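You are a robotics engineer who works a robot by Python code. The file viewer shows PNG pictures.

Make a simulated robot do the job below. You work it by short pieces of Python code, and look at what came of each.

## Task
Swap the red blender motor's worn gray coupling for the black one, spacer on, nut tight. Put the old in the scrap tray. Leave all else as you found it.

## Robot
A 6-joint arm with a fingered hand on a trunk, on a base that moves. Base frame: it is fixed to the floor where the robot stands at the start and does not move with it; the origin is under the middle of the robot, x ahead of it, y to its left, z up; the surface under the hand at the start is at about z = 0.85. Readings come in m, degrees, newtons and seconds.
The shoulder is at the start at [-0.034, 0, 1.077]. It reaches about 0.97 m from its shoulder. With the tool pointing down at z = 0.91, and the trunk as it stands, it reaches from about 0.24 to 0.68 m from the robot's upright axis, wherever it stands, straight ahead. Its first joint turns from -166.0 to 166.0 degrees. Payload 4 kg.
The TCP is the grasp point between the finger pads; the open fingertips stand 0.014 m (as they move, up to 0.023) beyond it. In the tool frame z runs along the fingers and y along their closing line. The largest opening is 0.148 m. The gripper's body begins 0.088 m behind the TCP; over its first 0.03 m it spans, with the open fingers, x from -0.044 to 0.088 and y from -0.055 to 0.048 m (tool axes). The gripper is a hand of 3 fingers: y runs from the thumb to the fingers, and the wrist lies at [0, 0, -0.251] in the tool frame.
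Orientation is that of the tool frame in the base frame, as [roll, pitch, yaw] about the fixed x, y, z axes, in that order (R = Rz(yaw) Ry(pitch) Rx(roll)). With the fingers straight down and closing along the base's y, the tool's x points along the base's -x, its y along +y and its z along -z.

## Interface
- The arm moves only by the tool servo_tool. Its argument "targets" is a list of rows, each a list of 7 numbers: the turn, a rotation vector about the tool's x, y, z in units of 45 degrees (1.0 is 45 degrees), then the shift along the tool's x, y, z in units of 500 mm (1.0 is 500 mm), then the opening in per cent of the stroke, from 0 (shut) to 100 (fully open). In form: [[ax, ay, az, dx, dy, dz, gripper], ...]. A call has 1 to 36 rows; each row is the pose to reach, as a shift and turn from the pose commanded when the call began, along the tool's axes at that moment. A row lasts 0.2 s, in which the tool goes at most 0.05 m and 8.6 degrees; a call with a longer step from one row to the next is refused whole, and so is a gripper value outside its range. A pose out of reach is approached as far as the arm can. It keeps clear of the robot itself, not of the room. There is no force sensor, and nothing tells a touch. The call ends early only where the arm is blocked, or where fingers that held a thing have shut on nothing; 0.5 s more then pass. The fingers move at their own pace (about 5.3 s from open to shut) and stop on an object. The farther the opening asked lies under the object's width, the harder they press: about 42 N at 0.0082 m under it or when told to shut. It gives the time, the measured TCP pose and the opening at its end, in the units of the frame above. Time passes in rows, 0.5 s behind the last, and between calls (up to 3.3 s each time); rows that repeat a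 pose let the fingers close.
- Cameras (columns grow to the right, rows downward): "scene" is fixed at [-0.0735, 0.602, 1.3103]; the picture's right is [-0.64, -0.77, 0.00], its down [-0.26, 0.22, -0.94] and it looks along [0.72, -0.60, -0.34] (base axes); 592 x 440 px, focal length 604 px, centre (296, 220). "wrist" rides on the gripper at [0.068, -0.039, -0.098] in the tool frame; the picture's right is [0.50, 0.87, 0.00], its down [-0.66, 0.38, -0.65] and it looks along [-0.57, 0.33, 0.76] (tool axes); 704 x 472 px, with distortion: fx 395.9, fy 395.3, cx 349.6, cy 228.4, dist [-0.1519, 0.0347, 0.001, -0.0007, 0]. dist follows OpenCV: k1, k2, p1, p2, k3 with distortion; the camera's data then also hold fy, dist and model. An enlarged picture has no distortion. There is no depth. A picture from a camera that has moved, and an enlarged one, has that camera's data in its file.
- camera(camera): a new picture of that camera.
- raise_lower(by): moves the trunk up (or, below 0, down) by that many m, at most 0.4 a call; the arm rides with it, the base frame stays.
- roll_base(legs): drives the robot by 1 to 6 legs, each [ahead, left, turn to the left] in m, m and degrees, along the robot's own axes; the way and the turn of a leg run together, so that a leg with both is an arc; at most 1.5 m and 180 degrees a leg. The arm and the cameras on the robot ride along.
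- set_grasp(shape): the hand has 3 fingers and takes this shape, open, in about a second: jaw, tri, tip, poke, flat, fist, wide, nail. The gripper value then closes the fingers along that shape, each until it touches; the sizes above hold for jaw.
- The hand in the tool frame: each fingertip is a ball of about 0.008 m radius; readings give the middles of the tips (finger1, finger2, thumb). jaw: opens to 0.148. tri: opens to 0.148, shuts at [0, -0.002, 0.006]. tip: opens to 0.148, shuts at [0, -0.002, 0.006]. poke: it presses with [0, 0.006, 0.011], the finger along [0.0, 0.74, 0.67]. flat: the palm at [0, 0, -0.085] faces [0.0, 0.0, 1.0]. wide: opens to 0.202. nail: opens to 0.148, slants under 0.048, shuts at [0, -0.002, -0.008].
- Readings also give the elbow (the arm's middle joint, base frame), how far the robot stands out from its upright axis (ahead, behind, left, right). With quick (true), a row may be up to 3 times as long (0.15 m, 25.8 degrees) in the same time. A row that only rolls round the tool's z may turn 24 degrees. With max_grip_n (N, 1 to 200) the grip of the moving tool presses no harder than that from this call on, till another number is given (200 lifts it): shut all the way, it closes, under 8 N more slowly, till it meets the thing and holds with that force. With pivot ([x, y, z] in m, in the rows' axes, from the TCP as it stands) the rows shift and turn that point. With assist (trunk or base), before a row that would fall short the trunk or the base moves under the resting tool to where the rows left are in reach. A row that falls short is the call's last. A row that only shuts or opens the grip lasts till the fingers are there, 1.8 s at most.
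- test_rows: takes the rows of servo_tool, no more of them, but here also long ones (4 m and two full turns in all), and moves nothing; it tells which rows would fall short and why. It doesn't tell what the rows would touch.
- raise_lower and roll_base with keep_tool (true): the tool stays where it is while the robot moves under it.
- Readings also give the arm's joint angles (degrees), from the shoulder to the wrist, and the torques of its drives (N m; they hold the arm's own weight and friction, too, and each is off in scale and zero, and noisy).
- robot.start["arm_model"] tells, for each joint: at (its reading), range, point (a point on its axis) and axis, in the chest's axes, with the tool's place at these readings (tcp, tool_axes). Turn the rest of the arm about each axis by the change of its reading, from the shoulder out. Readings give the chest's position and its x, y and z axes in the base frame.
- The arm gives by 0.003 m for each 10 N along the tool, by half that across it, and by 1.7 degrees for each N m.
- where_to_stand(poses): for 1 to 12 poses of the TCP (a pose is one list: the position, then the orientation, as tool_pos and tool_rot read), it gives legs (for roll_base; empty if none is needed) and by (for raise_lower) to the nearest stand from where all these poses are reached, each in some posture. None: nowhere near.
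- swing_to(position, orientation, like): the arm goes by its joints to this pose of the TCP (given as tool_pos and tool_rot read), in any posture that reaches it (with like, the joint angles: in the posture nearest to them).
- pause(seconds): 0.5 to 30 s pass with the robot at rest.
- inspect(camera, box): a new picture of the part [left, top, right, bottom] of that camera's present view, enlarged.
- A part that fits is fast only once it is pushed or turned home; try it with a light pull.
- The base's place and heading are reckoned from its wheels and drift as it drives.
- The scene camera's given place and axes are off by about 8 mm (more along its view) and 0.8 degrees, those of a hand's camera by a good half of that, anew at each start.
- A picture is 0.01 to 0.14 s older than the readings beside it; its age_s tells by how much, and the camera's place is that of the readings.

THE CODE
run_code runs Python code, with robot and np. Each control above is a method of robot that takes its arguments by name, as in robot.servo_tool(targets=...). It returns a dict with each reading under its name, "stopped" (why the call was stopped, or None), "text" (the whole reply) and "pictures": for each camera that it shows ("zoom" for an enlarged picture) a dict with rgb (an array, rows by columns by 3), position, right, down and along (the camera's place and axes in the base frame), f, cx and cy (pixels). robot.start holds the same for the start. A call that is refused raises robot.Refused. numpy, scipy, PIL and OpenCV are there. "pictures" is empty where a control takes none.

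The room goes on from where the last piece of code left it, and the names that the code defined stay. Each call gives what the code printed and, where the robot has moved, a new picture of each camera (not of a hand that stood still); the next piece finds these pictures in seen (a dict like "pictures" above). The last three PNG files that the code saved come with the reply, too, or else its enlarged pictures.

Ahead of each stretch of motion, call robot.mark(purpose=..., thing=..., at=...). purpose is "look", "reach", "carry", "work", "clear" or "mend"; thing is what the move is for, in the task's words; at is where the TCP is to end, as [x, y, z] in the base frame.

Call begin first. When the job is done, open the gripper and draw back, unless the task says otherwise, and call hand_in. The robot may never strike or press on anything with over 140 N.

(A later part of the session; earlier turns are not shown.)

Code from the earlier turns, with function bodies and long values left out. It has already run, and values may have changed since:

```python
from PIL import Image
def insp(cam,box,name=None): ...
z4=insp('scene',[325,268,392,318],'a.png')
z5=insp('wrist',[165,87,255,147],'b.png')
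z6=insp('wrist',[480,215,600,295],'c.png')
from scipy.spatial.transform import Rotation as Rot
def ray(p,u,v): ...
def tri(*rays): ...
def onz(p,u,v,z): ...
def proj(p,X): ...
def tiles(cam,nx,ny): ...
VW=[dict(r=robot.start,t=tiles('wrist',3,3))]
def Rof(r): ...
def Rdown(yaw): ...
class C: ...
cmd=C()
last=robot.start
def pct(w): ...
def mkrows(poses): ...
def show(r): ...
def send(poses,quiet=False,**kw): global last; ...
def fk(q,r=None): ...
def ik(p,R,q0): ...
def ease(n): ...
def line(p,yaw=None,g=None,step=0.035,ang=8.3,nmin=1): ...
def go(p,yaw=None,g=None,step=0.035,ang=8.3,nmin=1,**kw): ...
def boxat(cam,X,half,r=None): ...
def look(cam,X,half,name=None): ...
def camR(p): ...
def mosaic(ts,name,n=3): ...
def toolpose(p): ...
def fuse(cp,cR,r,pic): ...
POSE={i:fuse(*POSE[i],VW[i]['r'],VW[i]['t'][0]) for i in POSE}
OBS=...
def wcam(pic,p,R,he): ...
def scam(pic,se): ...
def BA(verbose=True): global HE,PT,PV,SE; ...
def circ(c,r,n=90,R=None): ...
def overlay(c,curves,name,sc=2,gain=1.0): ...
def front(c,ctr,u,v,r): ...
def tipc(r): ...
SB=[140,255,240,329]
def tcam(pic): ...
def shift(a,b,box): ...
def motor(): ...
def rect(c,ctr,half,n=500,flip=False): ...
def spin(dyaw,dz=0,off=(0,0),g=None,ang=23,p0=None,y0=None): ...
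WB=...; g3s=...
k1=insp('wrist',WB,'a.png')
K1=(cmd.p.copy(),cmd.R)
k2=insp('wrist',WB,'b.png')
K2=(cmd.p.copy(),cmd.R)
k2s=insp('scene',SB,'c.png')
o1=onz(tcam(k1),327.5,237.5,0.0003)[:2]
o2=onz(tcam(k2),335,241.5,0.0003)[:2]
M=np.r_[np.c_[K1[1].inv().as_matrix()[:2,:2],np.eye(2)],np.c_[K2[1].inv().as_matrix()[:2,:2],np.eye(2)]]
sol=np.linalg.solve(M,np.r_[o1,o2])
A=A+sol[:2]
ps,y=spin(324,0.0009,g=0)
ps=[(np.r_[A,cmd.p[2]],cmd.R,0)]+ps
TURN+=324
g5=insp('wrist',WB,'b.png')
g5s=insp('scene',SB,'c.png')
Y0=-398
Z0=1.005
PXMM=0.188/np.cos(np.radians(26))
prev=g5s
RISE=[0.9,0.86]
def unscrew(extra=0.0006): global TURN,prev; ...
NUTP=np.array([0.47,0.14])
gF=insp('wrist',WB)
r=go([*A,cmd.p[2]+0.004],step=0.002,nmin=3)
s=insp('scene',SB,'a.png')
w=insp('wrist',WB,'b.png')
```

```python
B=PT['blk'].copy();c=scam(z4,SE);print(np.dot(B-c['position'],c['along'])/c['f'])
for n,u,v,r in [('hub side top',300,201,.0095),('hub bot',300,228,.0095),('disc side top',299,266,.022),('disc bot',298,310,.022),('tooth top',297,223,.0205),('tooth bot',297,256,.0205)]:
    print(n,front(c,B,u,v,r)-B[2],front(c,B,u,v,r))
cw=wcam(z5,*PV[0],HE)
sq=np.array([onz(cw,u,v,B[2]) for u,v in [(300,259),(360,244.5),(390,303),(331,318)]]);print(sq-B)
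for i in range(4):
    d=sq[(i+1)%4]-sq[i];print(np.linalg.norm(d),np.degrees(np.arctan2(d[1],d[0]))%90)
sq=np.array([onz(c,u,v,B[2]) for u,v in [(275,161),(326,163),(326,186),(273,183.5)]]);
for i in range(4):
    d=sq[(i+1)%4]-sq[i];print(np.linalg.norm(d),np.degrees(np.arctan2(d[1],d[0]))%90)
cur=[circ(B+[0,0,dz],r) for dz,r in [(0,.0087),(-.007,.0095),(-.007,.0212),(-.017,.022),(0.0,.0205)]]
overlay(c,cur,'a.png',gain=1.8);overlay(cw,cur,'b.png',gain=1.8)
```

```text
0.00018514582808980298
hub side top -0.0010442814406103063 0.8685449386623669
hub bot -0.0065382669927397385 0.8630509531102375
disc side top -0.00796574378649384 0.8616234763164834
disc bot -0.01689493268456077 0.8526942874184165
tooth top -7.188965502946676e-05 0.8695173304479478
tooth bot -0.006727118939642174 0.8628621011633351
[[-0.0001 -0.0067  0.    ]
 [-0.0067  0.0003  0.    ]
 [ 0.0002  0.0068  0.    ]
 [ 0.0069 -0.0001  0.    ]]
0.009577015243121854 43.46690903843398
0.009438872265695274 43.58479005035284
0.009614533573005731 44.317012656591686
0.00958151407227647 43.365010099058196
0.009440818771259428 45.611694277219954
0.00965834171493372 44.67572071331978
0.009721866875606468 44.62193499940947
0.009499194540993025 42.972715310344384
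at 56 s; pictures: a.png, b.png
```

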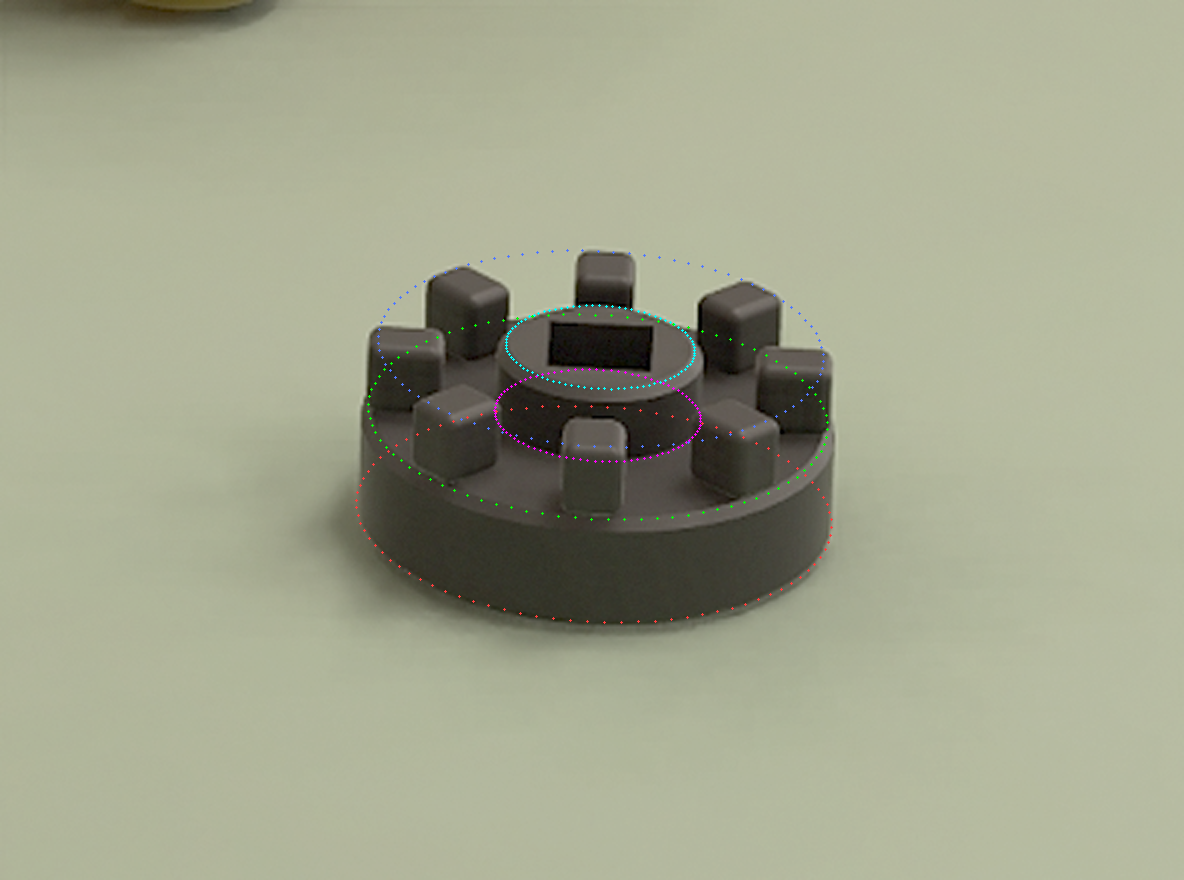

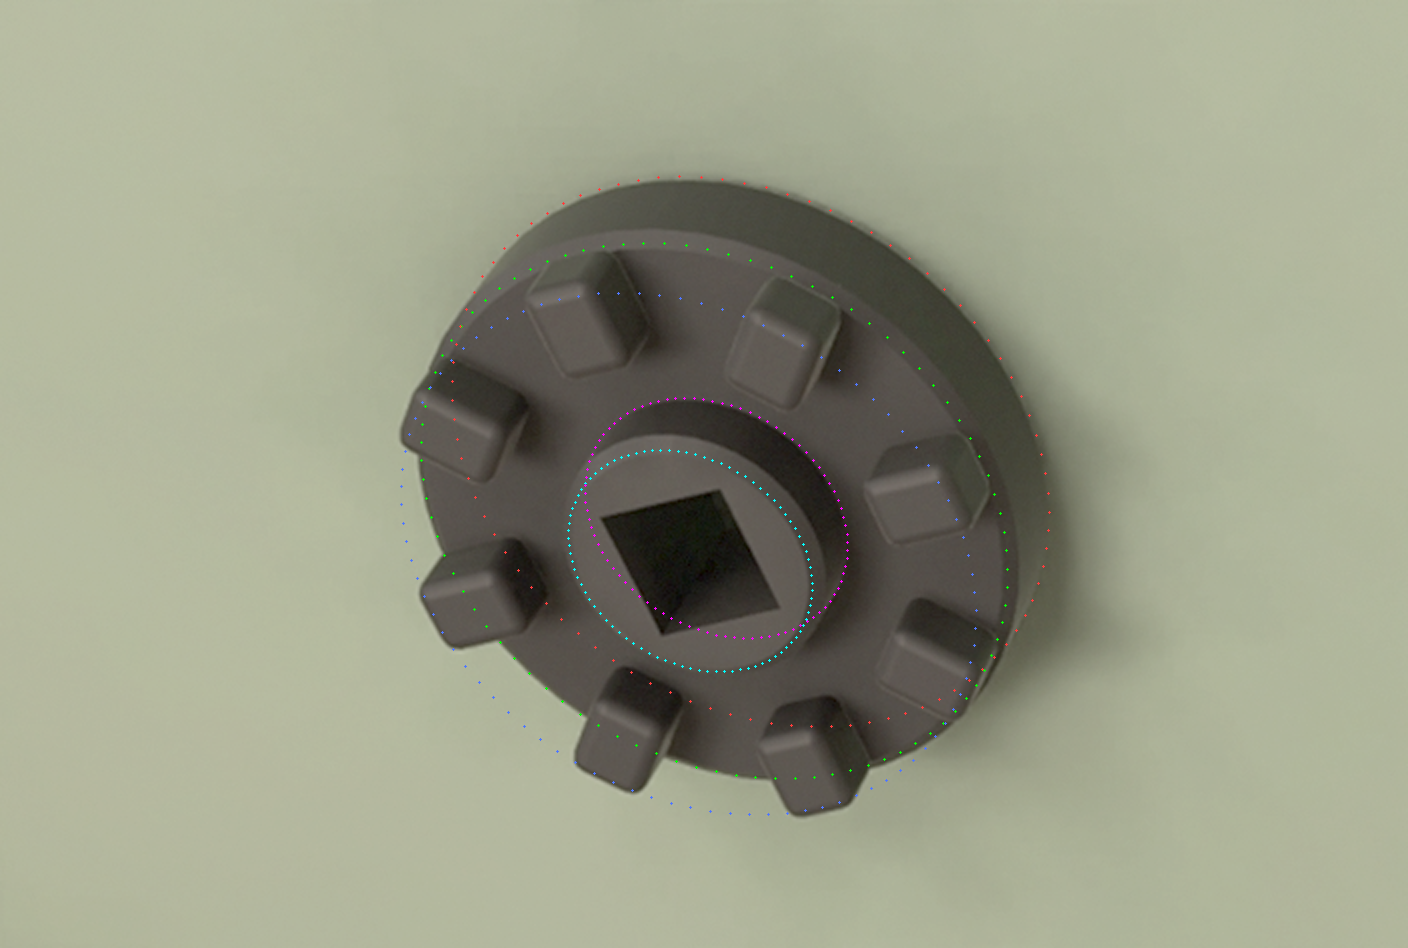

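```python
from scipy.interpolate import PchipInterpolator
def path(pts,yaw=None,g=None,step=0.04,ang=8.3,rad=0.03,ywin=(0,1),gwin=0.0,lean=None,slow0=1.0,slow1=1.0):
    # polyline with rounded corners, sampled with eased speed
    P=[cmd.p]+[np.array(p,float) for p in pts];D=[P[0]]
    for i in range(1,len(P)-1):
        a,b,c=P[i-1],P[i],P[i+1]
        ra=min(rad,np.linalg.norm(a-b)*(0.4 if i==1 else 0.5));rc=min(rad,np.linalg.norm(c-b)*0.5)
        pa=b+(a-b)/np.linalg.norm(a-b)*ra;pc=b+(c-b)/np.linalg.norm(c-b)*rc
        D+=[(1-t)**2*pa+2*t*(1-t)*b+t*t*pc for t in np.linspace(0,1,12)]
    D=np.array(D+[P[-1]]);s=np.r_[0,np.cumsum(np.linalg.norm(np.diff(D,axis=0),axis=1)+1e-9)];L=s[-1]
    yaw=cmd.yaw if yaw is None else yaw;g=cmd.g if g is None else g
    for n in range(3,37):
        t=np.arange(n+1)/n;u=3*t**2-2*t**3
        w=np.clip((t-ywin[0])/(ywin[1]-ywin[0]),0,1);w=0.6*w+0.4*(3*w*w-2*w**3)
        if np.diff(u).max()*L<=step and np.diff(w).max()*abs(yaw-cmd.yaw)<=ang: break
    else: raise ValueError('too long')
    X=np.c_[[np.interp(u*L,s,D[:,k]) for k in range(3)]].T
    return [(X[i],Rdown(cmd.yaw+(yaw-cmd.yaw)*w[i]),g if t[i]>=gwin else cmd.g) for i in range(1,n+1)],yaw
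def fly(pts,sendkw={},**kw):
    ps,y=path(pts,**kw);r=send(ps,**sendkw);cmd.yaw=y;return r
NUTP=np.array([0.46,0.09])
robot.mark(purpose='carry',thing='nut',at=[*NUTP,0.866])
r=fly([[*A,1.05],[0.462,0.14,1.03],[*NUTP,0.95],[*NUTP,0.876]],yaw=-135,ywin=(0.25,0.9),step=0.035)
n1=insp('wrist',WB,'a.png');n1s=look('scene',cmd.p-[0,0,0.008],45,'b.png');POSE[6]=fuse(cmd.p,cmd.R,r,n1);VW.append(dict(r=r,t=tiles('wrist',3,3)))
sh0=insp('scene',[140,270,240,345],'c.png')
```

```text
{'stopped': None, 'time': 59.4, 'tool_pos': [0.4607, 0.0904, 0.8761], 'tool_rot': [-180.0, -0.4, -135.1], 'grip_width': 0.0238}
  tips [[0.017, 0.0097, 0.005], [-0.0168, 0.009, 0.0058], [-0.0007, -0.0184, 0.0057]]
  q [-10.7, 25.9, 0.0, 103.5, -2.9, 41.5, -122.1] tau [-0.73, -18.13, 0.46, -5.96, -0.09, -0.21, 0.04]
at 59 s; pictures: scene, wrist, a.png, b.png, c.png
```

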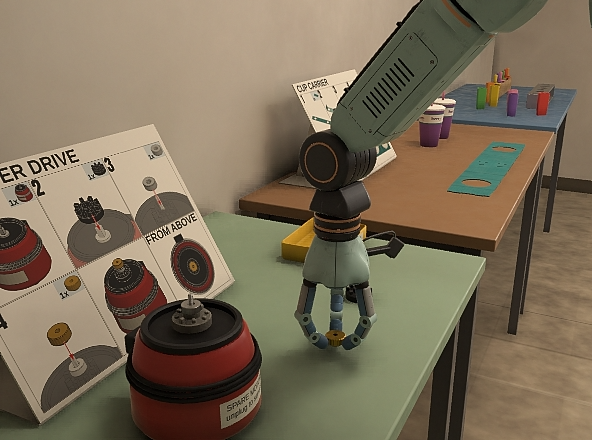

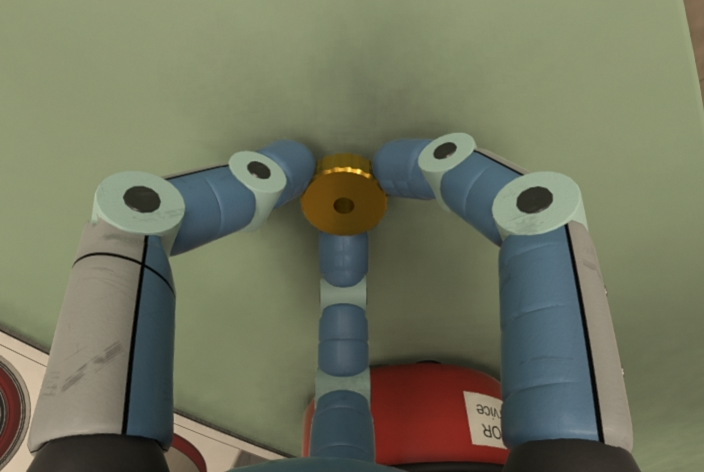

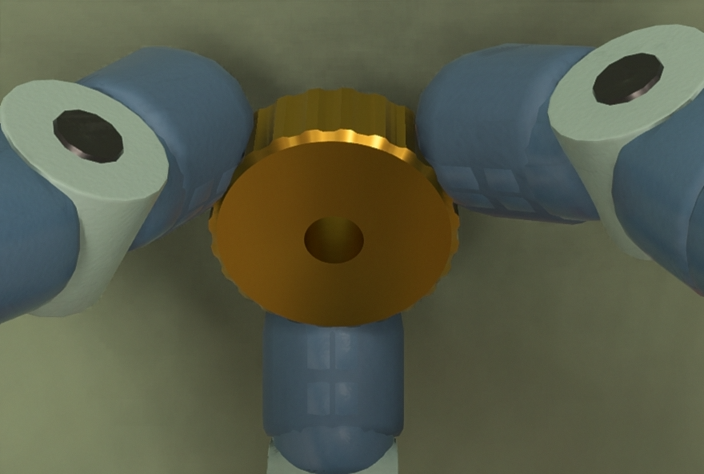

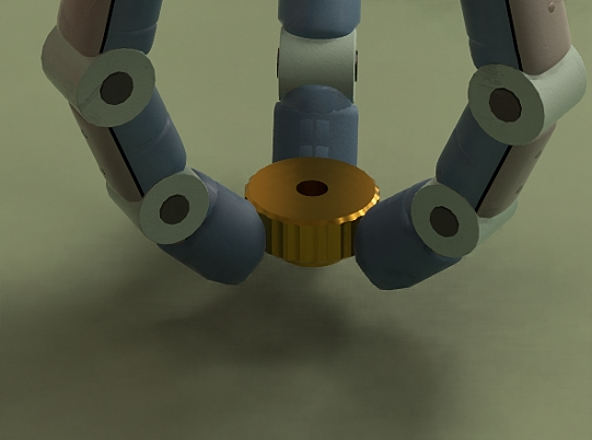

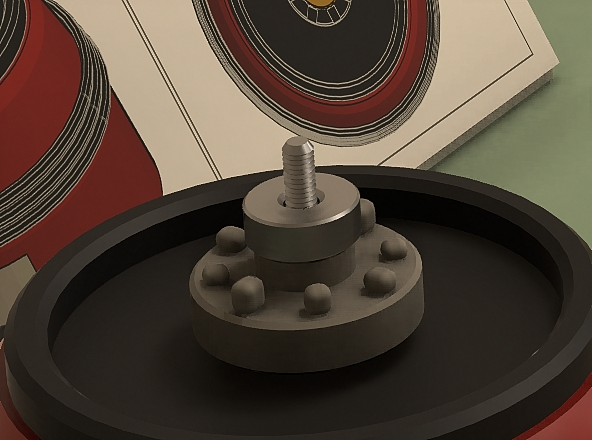

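```python
OBS+=[('nutk',4,k1,327.5,237.5,1),('nutk',5,k2,335,241.5,1),('nutk','s',k2s,296,218,1),('nut6',6,n1,334,240,1),('nut6','s',n1s,311.5,188,1)]
BA();print('nut in tool',PV[6][1].inv().apply(PT['nut6']-PV[6][0]),PV[6][0])
T=PV[6][0]+PV[6][1].apply(last['fingertips'])
c=scam(n1s,SE);overlay(c,[circ(t,.008,40,Rot.from_matrix(camR(c))) for t in T]+[circ(PT['nut6']+[0,0,dz],r) for dz,r in [(0,.0132),(-.0095,.014),(-.014,.009)]],'a.png')
c=scam(sh0,SE);N=PT['nut']
overlay(c,[circ(N+[0,0,dz],r) for dz,r in [(-.002,.002),(-.014,.004),(-.014,.0103),(-.022,.011),(-.029,.0212),(-.039,.022),(-.024,.018)]],'b.png')
```

```text
cost 7.019156609834172 HE [ 0.0007  0.0019 -0.0023 -0.0048 -0.0063  0.0012] [0.0007 0.0005 0.0011 0.0018 0.0022 0.0026] 
SE [ 0.0049 -0.0068 -0.0038 -0.0016  0.0009  0.0074]
[ 0.1 -0.1 -0.  -0.1  0.1 -0.1 -0.  -0.1  0.  -0.2 -0.2 -0.   0.1  0.2 -0.2 -0.2 -0.5  1.3  0.5  0.7  0.1  0.1  0.1 -0.2  0.  -0.7 -0.1 -0.2 -0.
  0.2  0.2  0.2 -0.   0.1  0.1  0.1 -0.   0.   0.   0.  -0.   0.  -0.   0.   0.   0.  -0.1  0.1 -0.   0.   0.1  0.1 -0.6  0.6 -0.  -0.3  0.8  1.2
  1.1  0.3 -0.3 -0.3]
blk [ 0.5544 -0.051   0.8691] [0.001  0.0009 0.0016]
cc [0.6729 0.2058 0.8638] [0.001  0.0008 0.0016]
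dn [0.6988 0.2903 0.9612] [0.0011 0.0008 0.0012]
fa [0.725  0.1559 0.9065] [0.0015 0.001  0.0015]
nut [0.4718 0.3023 1.0044] [0.0003 0.0003 0.0008]
nut6 [0.4603 0.0892 0.8768] [0.0005 0.0006 0.0011]
nutk [0.4714 0.3025 1.0054] [0.0004 0.0003 0.0008]
sc [0.7297 0.0751 0.8546] [0.0019 0.0011 0.002 ]
tr1 [ 0.759  -0.0532  0.8847] [0.0067 0.0034 0.0053]
tr2 [ 0.6564 -0.1024  0.8856] [0.0055 0.0033 0.0052]
nut in tool [ 0.0008 -0.0003 -0.001 ] [0.4606 0.09   0.8757]
at 59 s; pictures: a.png, b.png
```

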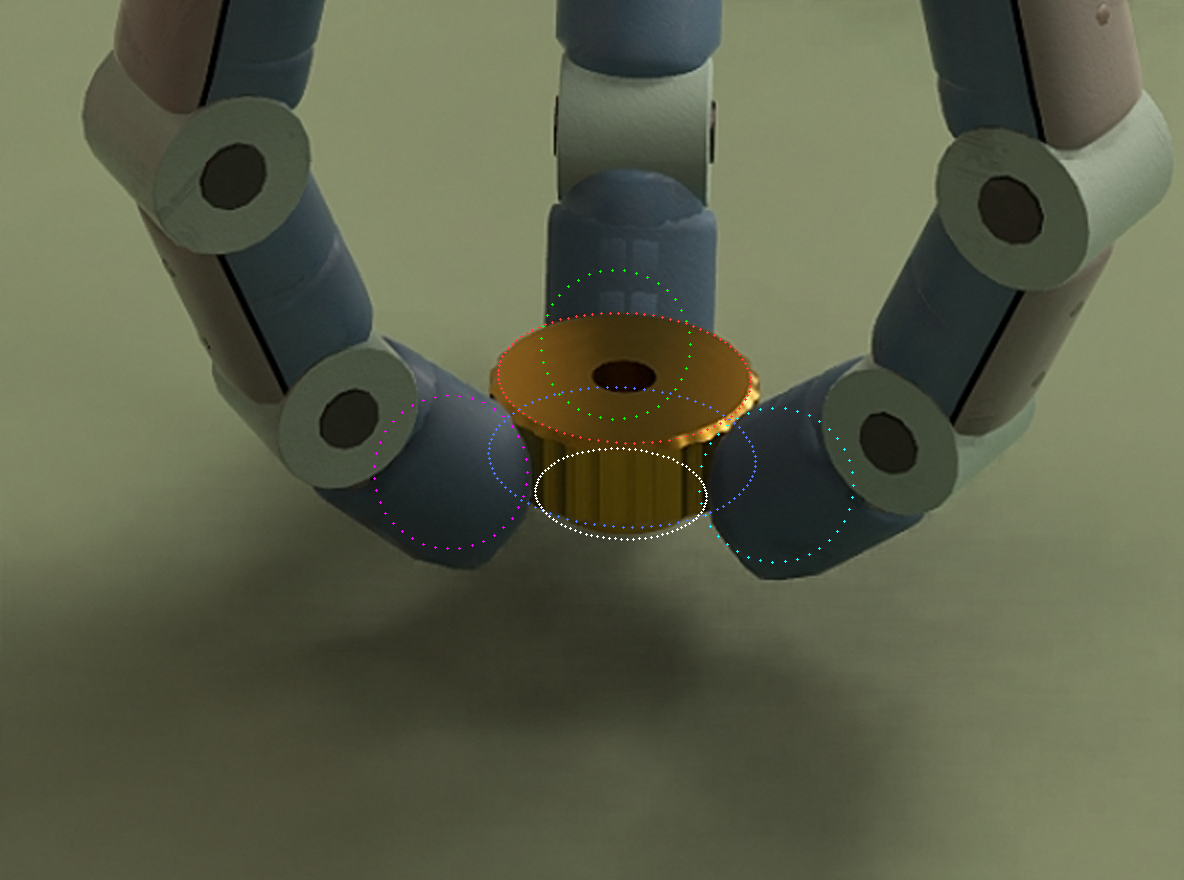

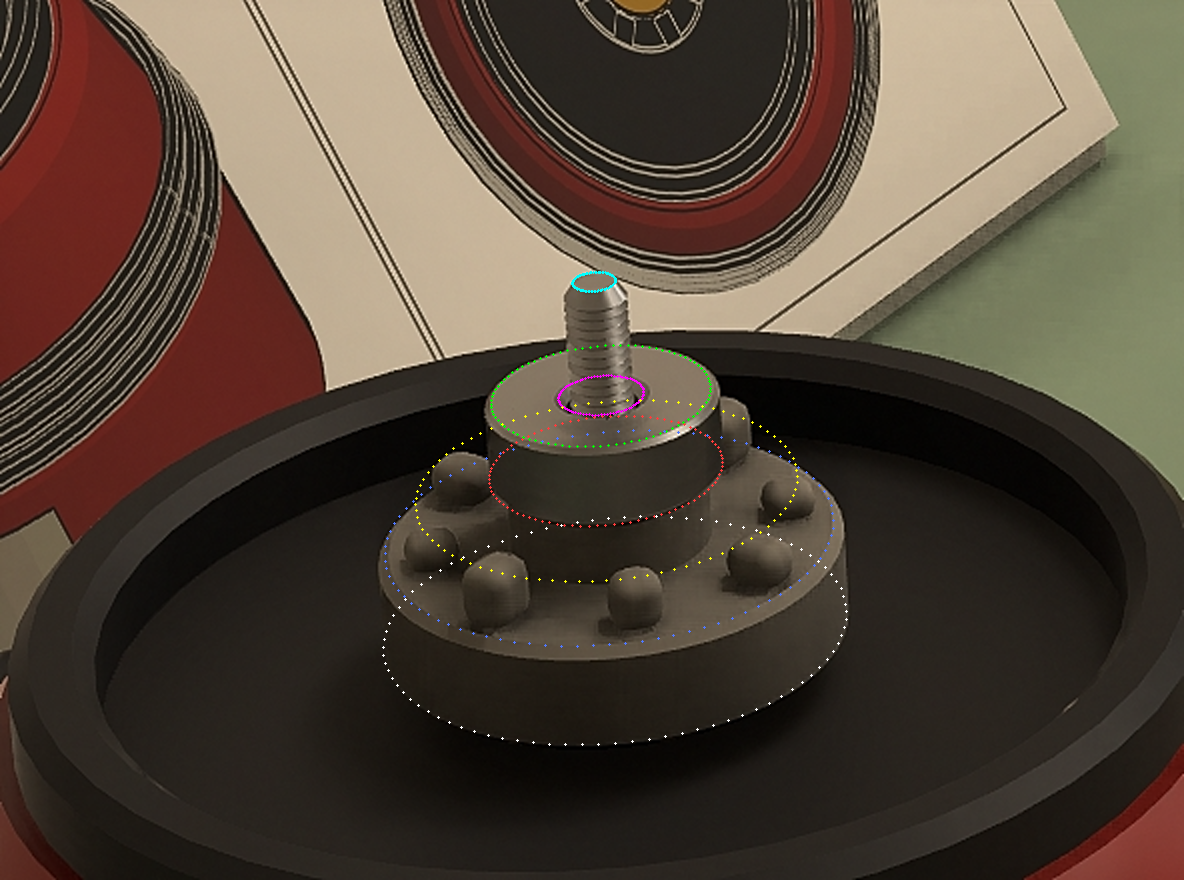

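```python
NB=boxat('scene',[*NUTP,0.868],45)
n1s2=insp('scene',NB)
r=go([*NUTP,0.8655],step=0.004,nmin=4)
n2=insp('wrist',WB,'a.png');n2s=insp('scene',NB,'b.png');print(shift(n1,n2,(230,150,440,335)),shift(n1s2,n2s,(270,160,360,230)),shift(n1s2,n2s,(70,50,160,130)))
c=scam(n2s,SE);print(proj(c,[*NUTP,0.8655])-proj(c,[*NUTP,0.876]))
```

```text
{'stopped': None, 'time': 60.6, 'tool_pos': [0.4603, 0.0891, 0.8653], 'tool_rot': [-179.9, 0.2, -135.1], 'grip_width': 0.0238}
  tips [[0.017, 0.0097, 0.005], [-0.0168, 0.009, 0.0058], [-0.0007, -0.0184, 0.0057]]
  q [-10.5, 26.8, 0.0, 104.0, -2.6, 39.7, -122.6] tau [-0.47, -18.56, 0.42, -5.72, -0.03, -0.23, 0.08]
(np.float32(0.06), np.float32(-0.81), 0.932) (np.float32(-0.34), np.float32(46.93), 0.976) (np.float32(0.39), np.float32(49.74), 0.98)
[[-1.1777 43.7388]]
at 61 s; pictures: scene, wrist, a.png, b.png
```

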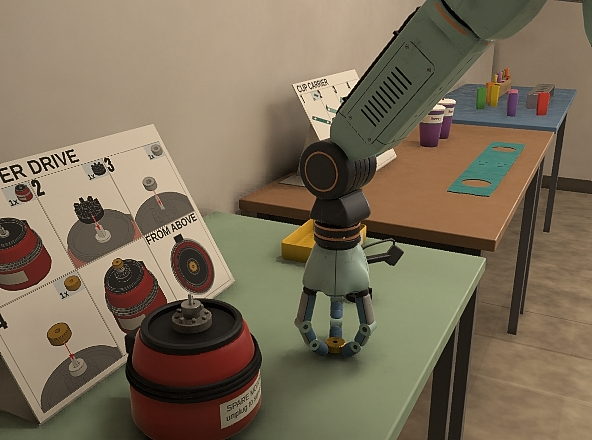

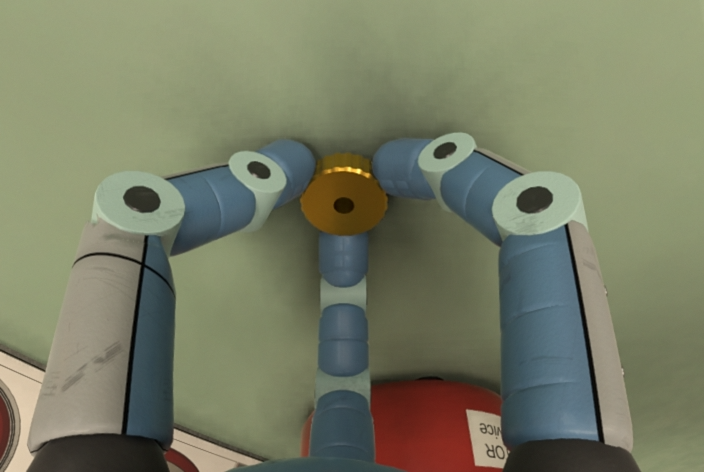

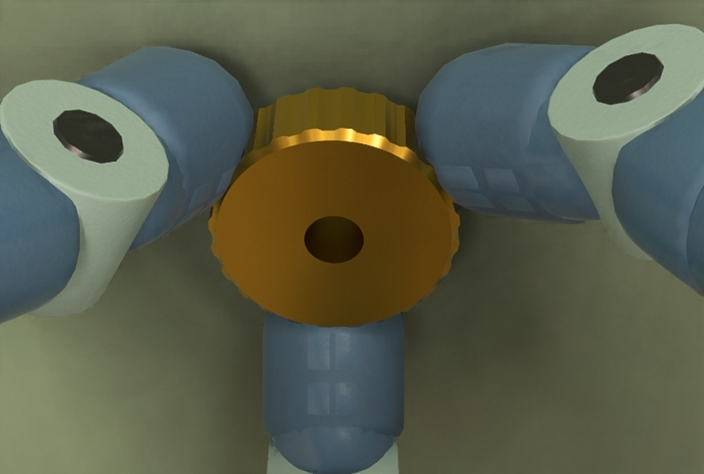

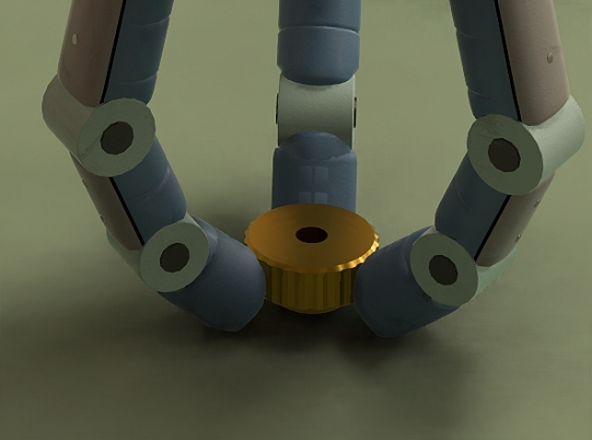

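```python
r=go([*NUTP,0.864],step=0.004,nmin=1)
n3=insp('wrist',WB);n3s=insp('scene',NB,'b.png');print(shift(n2,n3,(230,150,440,335)),shift(n2s,n3s,(270,205,360,275)),shift(n2s,n3s,(70,100,160,180)))
```

```text
{'stopped': None, 'time': 60.9, 'tool_pos': [0.4604, 0.0891, 0.8652], 'tool_rot': [-179.9, 0.2, -135.1], 'grip_width': 0.0238}
  tips [[0.017, 0.0097, 0.005], [-0.0168, 0.009, 0.0058], [-0.0007, -0.0184, 0.0057]]
  q [-10.5, 26.8, 0.0, 104.0, -2.6, 39.6, -122.6] tau [-0.65, -16.9, 0.24, -4.95, -0.08, -0.37, 0.16]
(np.float32(0.22), np.float32(0.05), 0.996) (np.float32(0.43), np.float32(0.2), 0.987) (np.float32(1.71), np.float32(-1.39), 0.984)
at 61 s; pictures: scene, wrist, b.png
```

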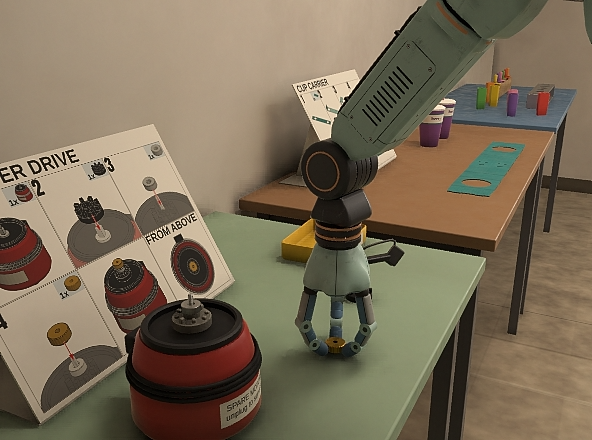

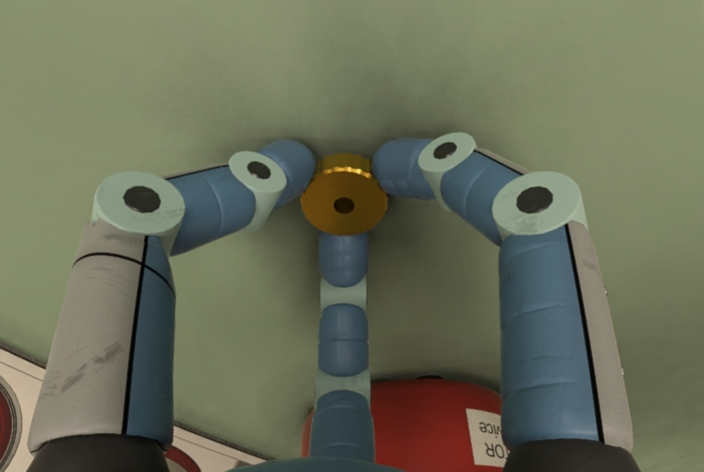

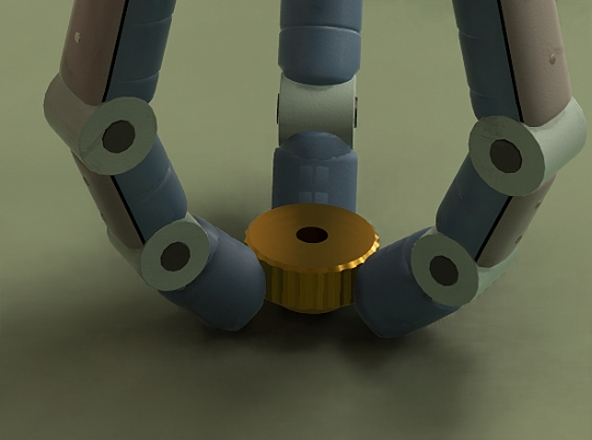

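```python
robot.mark(purpose='clear',thing='nut',at=[*NUTP,0.90])
r=send([(np.r_[NUTP,0.8655],cmd.R,pct(0.040))]*2)
n4=insp('wrist',WB,'a.png');n4s=insp('scene',NB,'b.png');print(shift(n3,n4,(260,170,410,310)),shift(n3s,n4s,(270,205,360,275)))
POSE[7]=fuse(cmd.p,cmd.R,r,n4)
```

```text
{'stopped': None, 'time': 61.8, 'tool_pos': [0.4603, 0.0891, 0.8654], 'tool_rot': [-179.9, 0.2, -135.1], 'grip_width': 0.0398}
  tips [[0.0241, 0.0148, 0.0057], [-0.0227, 0.0143, 0.0065], [0.0007, -0.028, 0.0065]]
  q [-10.5, 26.8, 0.0, 104.0, -2.5, 39.7, -122.6] tau [-0.44, -17.91, 0.2, -5.84, -0.02, -0.16, 0.09]
(np.float32(3.09), np.float32(-9.48), 0.989) (np.float32(2.41), np.float32(7.13), 0.96)
at 62 s; pictures: scene, wrist, a.png, b.png
```

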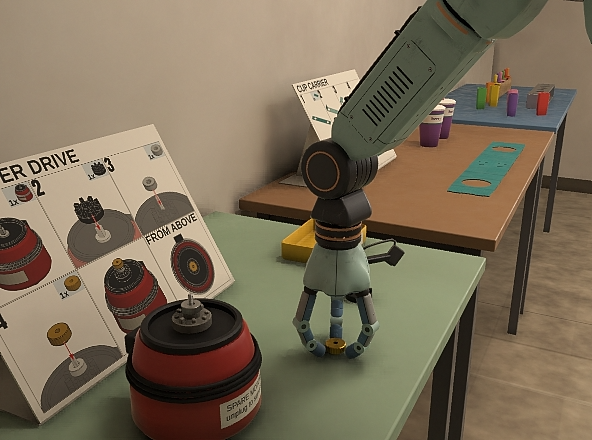

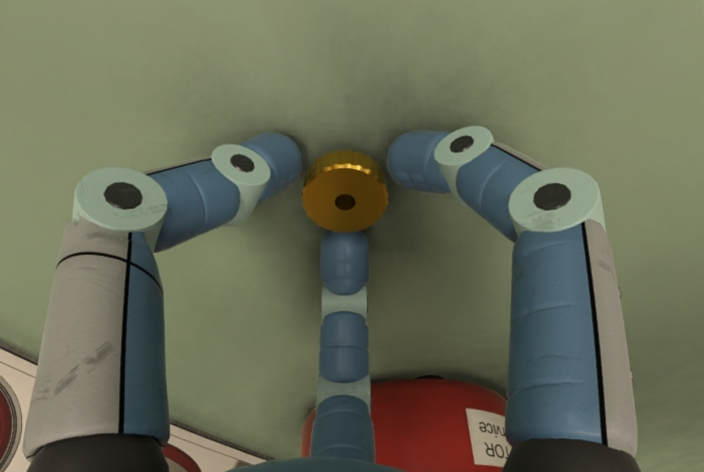

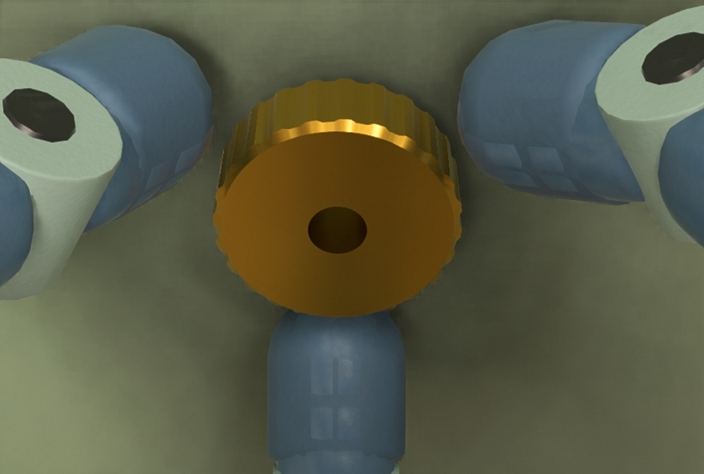

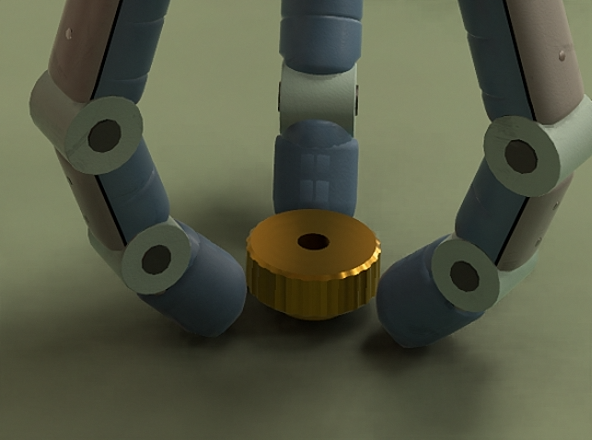

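```python
OBS+=[('nut7',7,n4,337.5,230,1),('nut7','s',n4s,313.5,241.5,1)];BA(False);print(PT['nut7'],PV[7][1].inv().apply(PT['nut7']-PV[7][0]))
N=PT['nut'];c=scam(sh0,SE)
p=onz(c,317,304,N[2]-0.0285);az0=np.degrees(np.arctan2(*(p-N)[1::-1]));print(az0,np.linalg.norm((p-N)[:2]))
cur=[np.array([N+[.0175*np.cos(np.radians(az0+45*k)),.0175*np.sin(np.radians(az0+45*k)),-0.029+h*0.001] for h in range(8)]) for k in range(8)]
overlay(c,cur,'a.png',sc=3,gain=1.4);Image.open('a.png').crop((500,500,1350,1150)).save('a.png')
ims=[rect(wcam(p,*PV[v],HE),N+[0,0,-0.026],.026) for p,v in [(z6,0),(VW[1]['t'][1],1),(VW[2]['t'][1],2)]]
Image.fromarray(np.hstack(ims)).save('b.png')
```

```text
[0.4595 0.0891 0.8644] [0.0008 0.0001 0.0011]
158.16929271929052 0.015813966186601282
at 62 s; pictures: a.png, b.png
```

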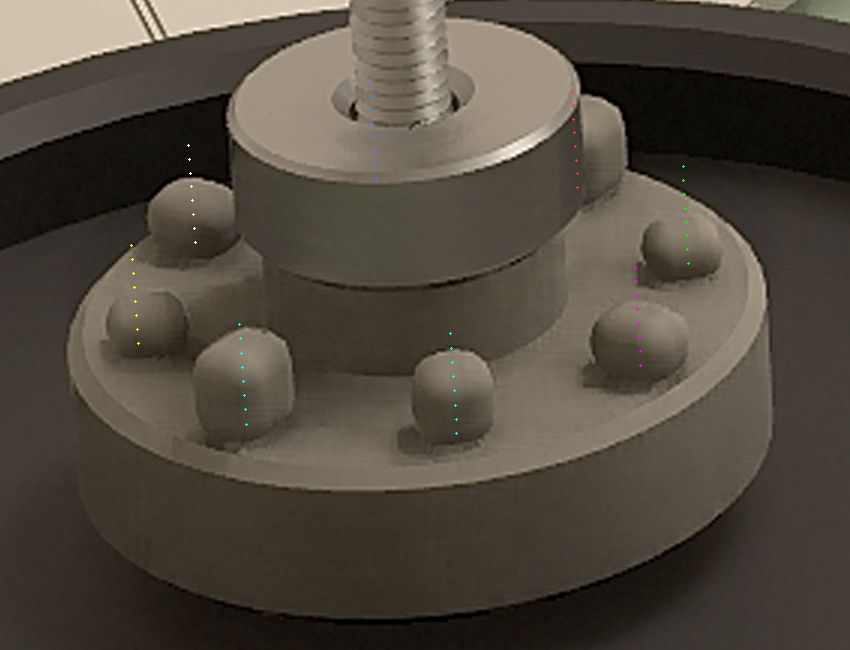

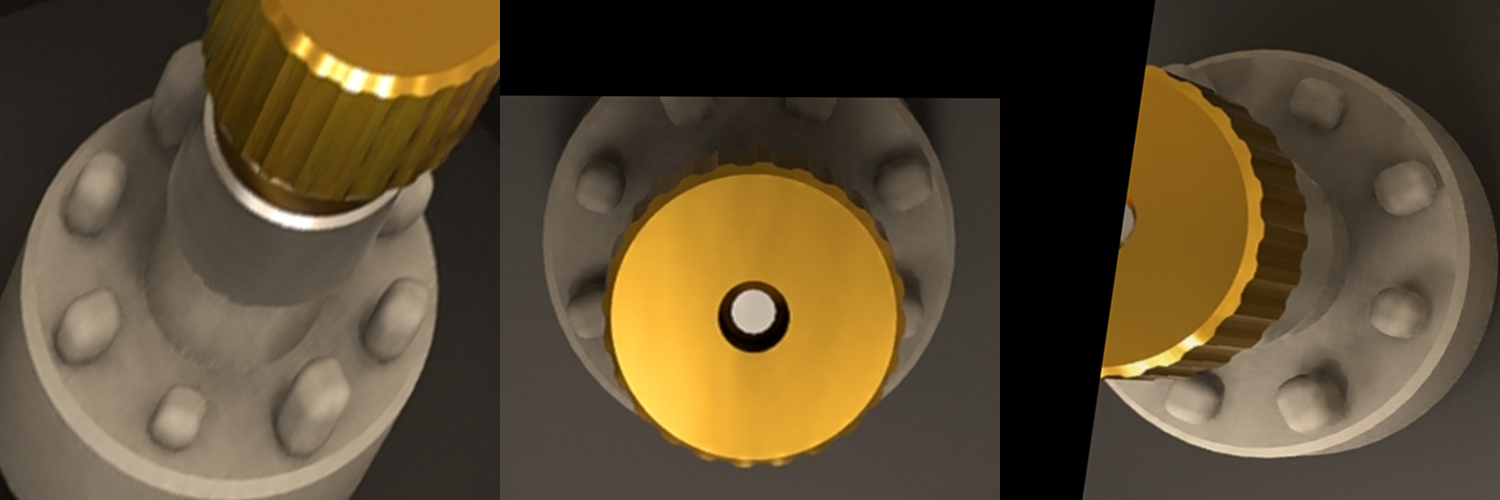

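```python
NUT_T=dict(cmd=cmd.p.copy(),yaw=cmd.yaw)
robot.mark(purpose='reach',thing='spacer',at=[*A,0.994])
r=fly([[*NUTP,0.95],[0.463,0.15,1.045],[*A,1.05],[*A,1.008]],yaw=-120,ywin=(0.2,0.8),g=pct(0.028),gwin=0.25,step=0.04)
p1=insp('wrist',[230,90,470,251],'a.png');p1s=insp('scene',[140,270,240,345],'b.png')
```

```text
{'stopped': None, 'time': 65.2, 'tool_pos': [0.4713, 0.3024, 1.0066], 'tool_rot': [179.9, 0.0, -120.1], 'grip_width': 0.0278}
  tips [[0.0191, 0.0114, 0.0057], [-0.019, 0.0098, 0.0057], [0.0007, -0.0218, 0.0056]]
  q [-32.7, 28.8, 0.0, 75.3, -5.4, 67.9, -115.6] tau [-1.7, -20.5, 0.37, -7.2, 0.01, -0.24, 0.09]
at 65 s; pictures: scene, wrist, a.png, b.png
```

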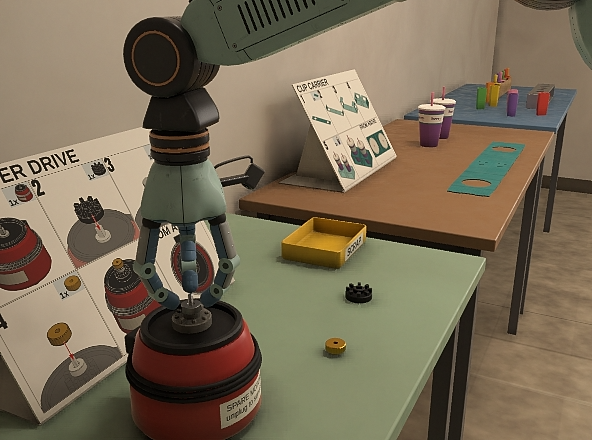

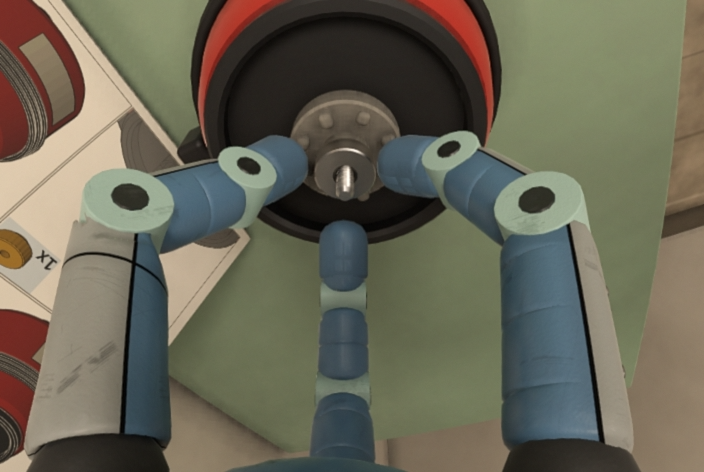

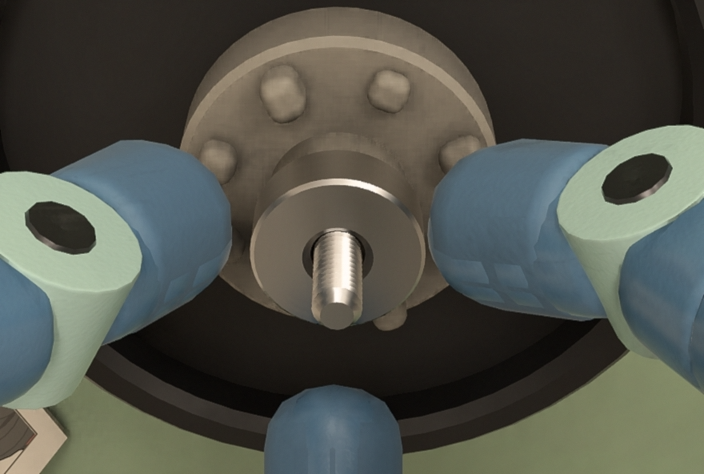

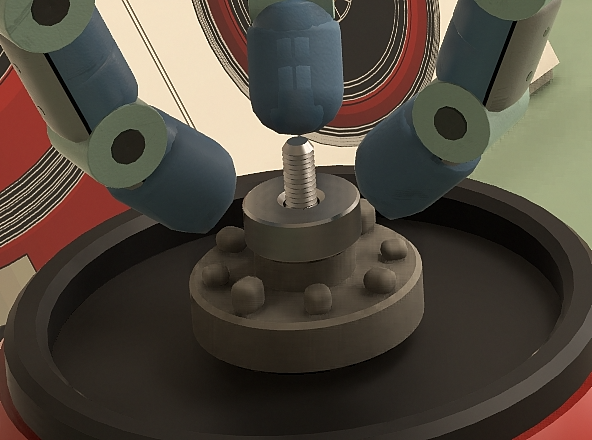

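```python
WB2=[230,90,470,251];SB2=[140,270,240,345]
print('shaft tip in tool',onz(tcam(p1),337,316,cmd.p[2]-1.0024),onz(tcam(p1),338,256,cmd.p[2]-0.9904))
r=go([*A,0.9938],step=0.006,nmin=3)
p2=insp('wrist',WB);p2s=insp('scene',SB2,'c.png')
r=send([(cmd.p,cmd.R,0)],max_grip_n=8);print(tipc(r))
p3=insp('wrist',WB,'a.png');p3s=insp('scene',SB2,'b.png')
```

```text
shaft tip in tool [-0.      0.0005  0.0056] [0.0003 0.0003 0.0176]
{'stopped': None, 'time': 66.1, 'tool_pos': [0.4725, 0.3025, 0.9964], 'tool_rot': [179.9, 0.1, -120.1], 'grip_width': 0.0281}
  tips [[0.0179, 0.0106, 0.0063], [-0.0185, 0.0097, 0.0059], [0.0007, -0.0218, 0.0056]]
  q [-32.6, 29.3, 0.0, 76.2, -5.4, 66.3, -115.5] tau [-0.81, -15.13, 0.68, -4.69, -0.14, -0.51, 0.05]
{'stopped': None, 'time': 67.5, 'tool_pos': [0.4712, 0.3028, 0.9964], 'tool_rot': [179.9, 0.0, -119.9], 'grip_width': 0.0198}
  tips [[0.0137, 0.0066, 0.0049], [-0.0118, 0.007, 0.0063], [0.0004, -0.0175, 0.0049]]
  q [-32.6, 29.3, 0.0, 76.3, -5.3, 66.4, -115.5] tau [-0.41, -16.71, 0.38, -5.45, -0.54, -0.68, 0.12]
(array([ 0.8118, -2.0074, 15.4981]), np.float64(5.366666666666666))
at 68 s; pictures: scene, wrist, c.png, a.png, b.png
```

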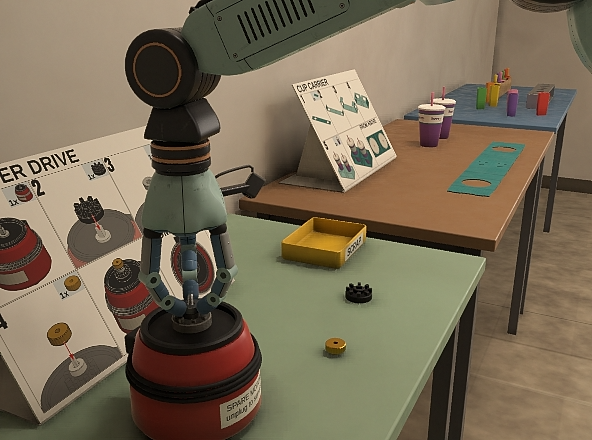

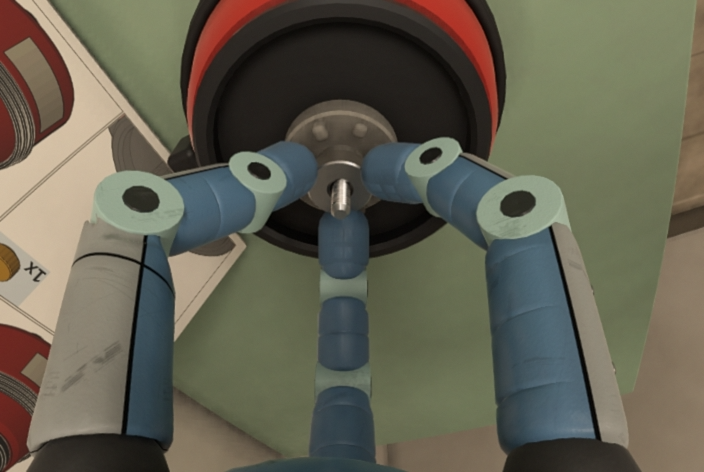

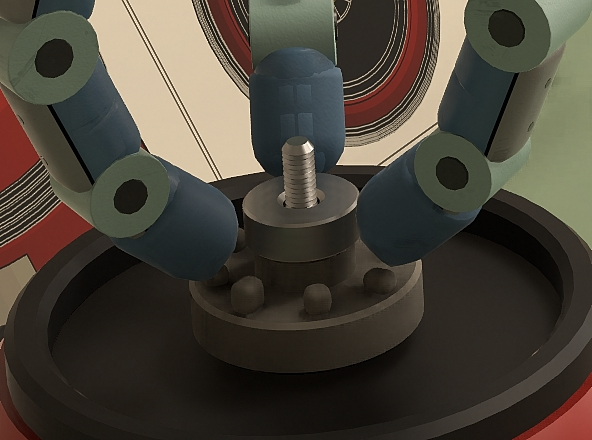

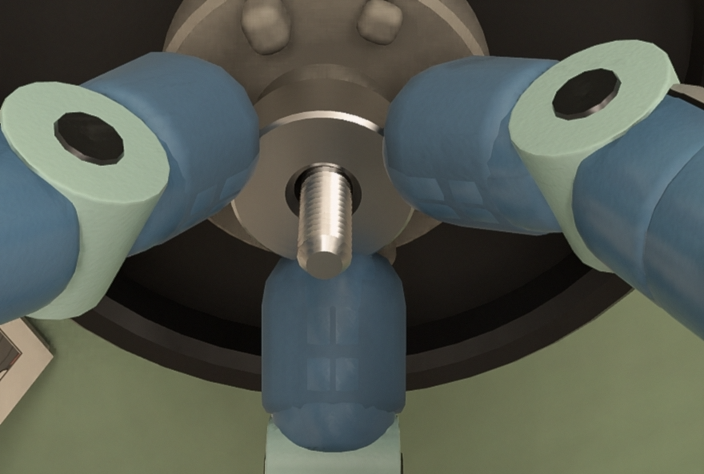

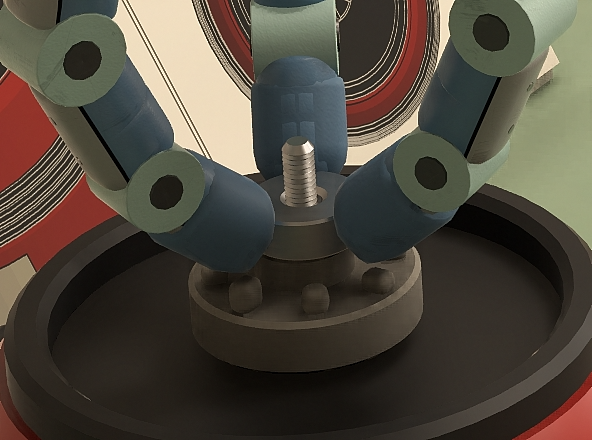

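```python
robot.mark(purpose='carry',thing='spacer',at=[*NUTP,0.879])
r=go([*A,1.001],step=0.002,nmin=4);print(tipc(r))
p4=insp('wrist',WB,'a.png');p4s=insp('scene',SB2,'b.png');print(motor())
```

```text
{'stopped': None, 'time': 68.9, 'tool_pos': [0.4714, 0.3024, 1.0011], 'tool_rot': [179.9, 0.0, -119.9], 'grip_width': 0.0182}
  tips [[0.0111, 0.0054, 0.0036], [-0.0099, 0.005, 0.0052], [-0.0001, -0.0138, 0.0023]]
  q [-32.8, 29.1, 0.0, 75.9, -5.3, 67.0, -115.5] tau [-0.17, -19.64, 0.34, -7.95, -0.7, -0.63, 0.09]
(array([ 0.726 , -1.4152, 12.4123]), np.float64(3.6999999999999997))
(np.float32(0.01), np.float32(0.0), 0.998)
at 69 s; pictures: scene, wrist, a.png, b.png
```

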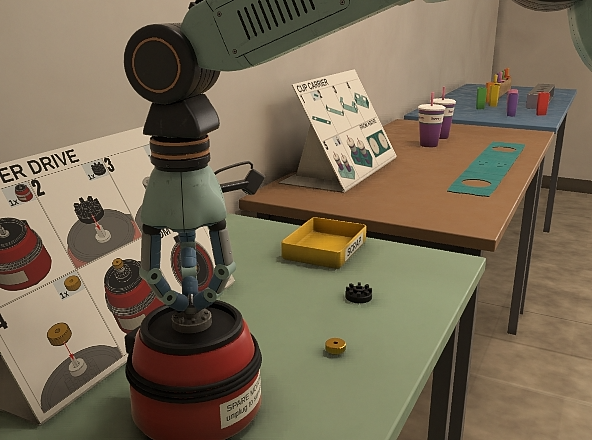

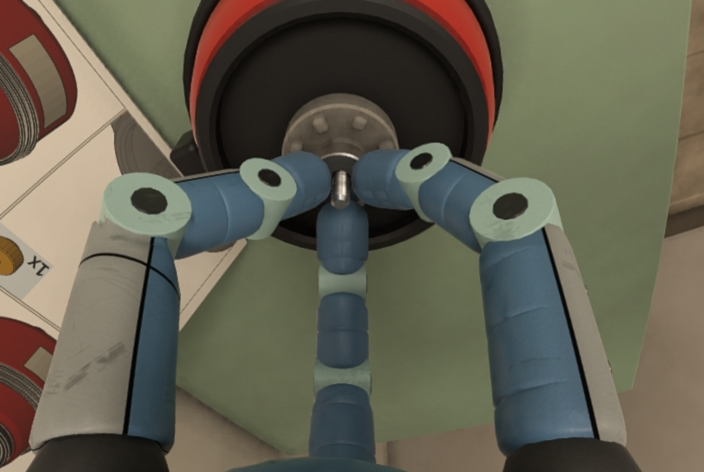

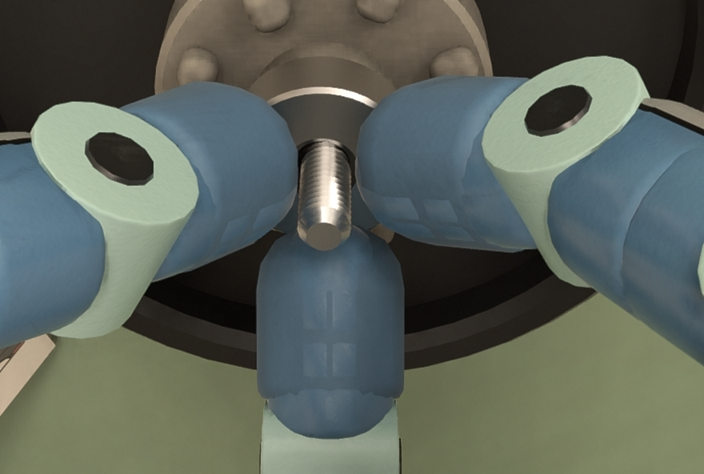

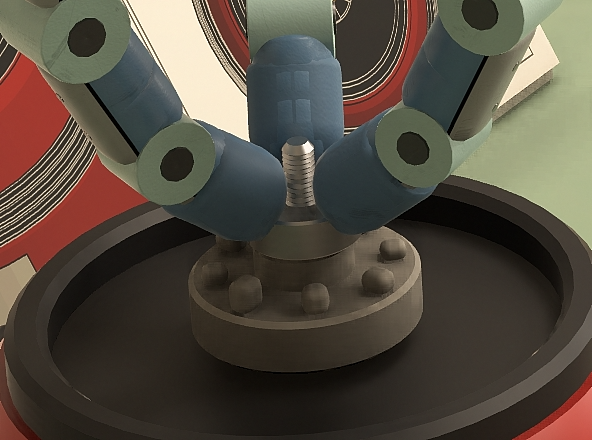

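```python
robot.mark(purpose='mend',thing='spacer',at=[*A,0.993])
r=robot.set_grasp(shape='nail');show(r);cmd.g=100
r=send([(cmd.p,cmd.R,pct(0.032))]*3);print(tipc(r))
p5=insp('wrist',WB,'a.png');p5s=insp('scene',[120,255,260,359],'b.png')
```

```text
{'stopped': None, 'time': 69.8, 'tool_pos': [0.4719, 0.3022, 0.9997], 'tool_rot': [179.9, 0.1, -120.1], 'grip_width': 0.1384}
  tips [[0.0681, 0.0385, 0.0085], [-0.0679, 0.0385, 0.007], [-0.0003, -0.0775, 0.0086]]
  q [-32.7, 29.1, 0.0, 75.9, -5.4, 66.9, -115.5] tau [-2.0, -20.66, 0.35, -7.4, -0.06, -0.22, 0.12]
{'stopped': None, 'time': 72.7, 'tool_pos': [0.4719, 0.3023, 0.9998], 'tool_rot': [179.9, 0.1, -120.1], 'grip_width': 0.0324}
  tips [[0.0207, 0.0122, -0.0081], [-0.0201, 0.0121, -0.0077], [0.0003, -0.024, -0.0081]]
  q [-32.7, 29.1, 0.0, 75.9, -5.4, 66.9, -115.5] tau [-1.89, -20.47, 0.33, -7.5, -0.03, -0.21, 0.1]
(array([ 0.3302, -0.1689, 23.8311]), np.float64(-7.966666666666667))
at 73 s; pictures: scene, wrist, a.png, b.png
```

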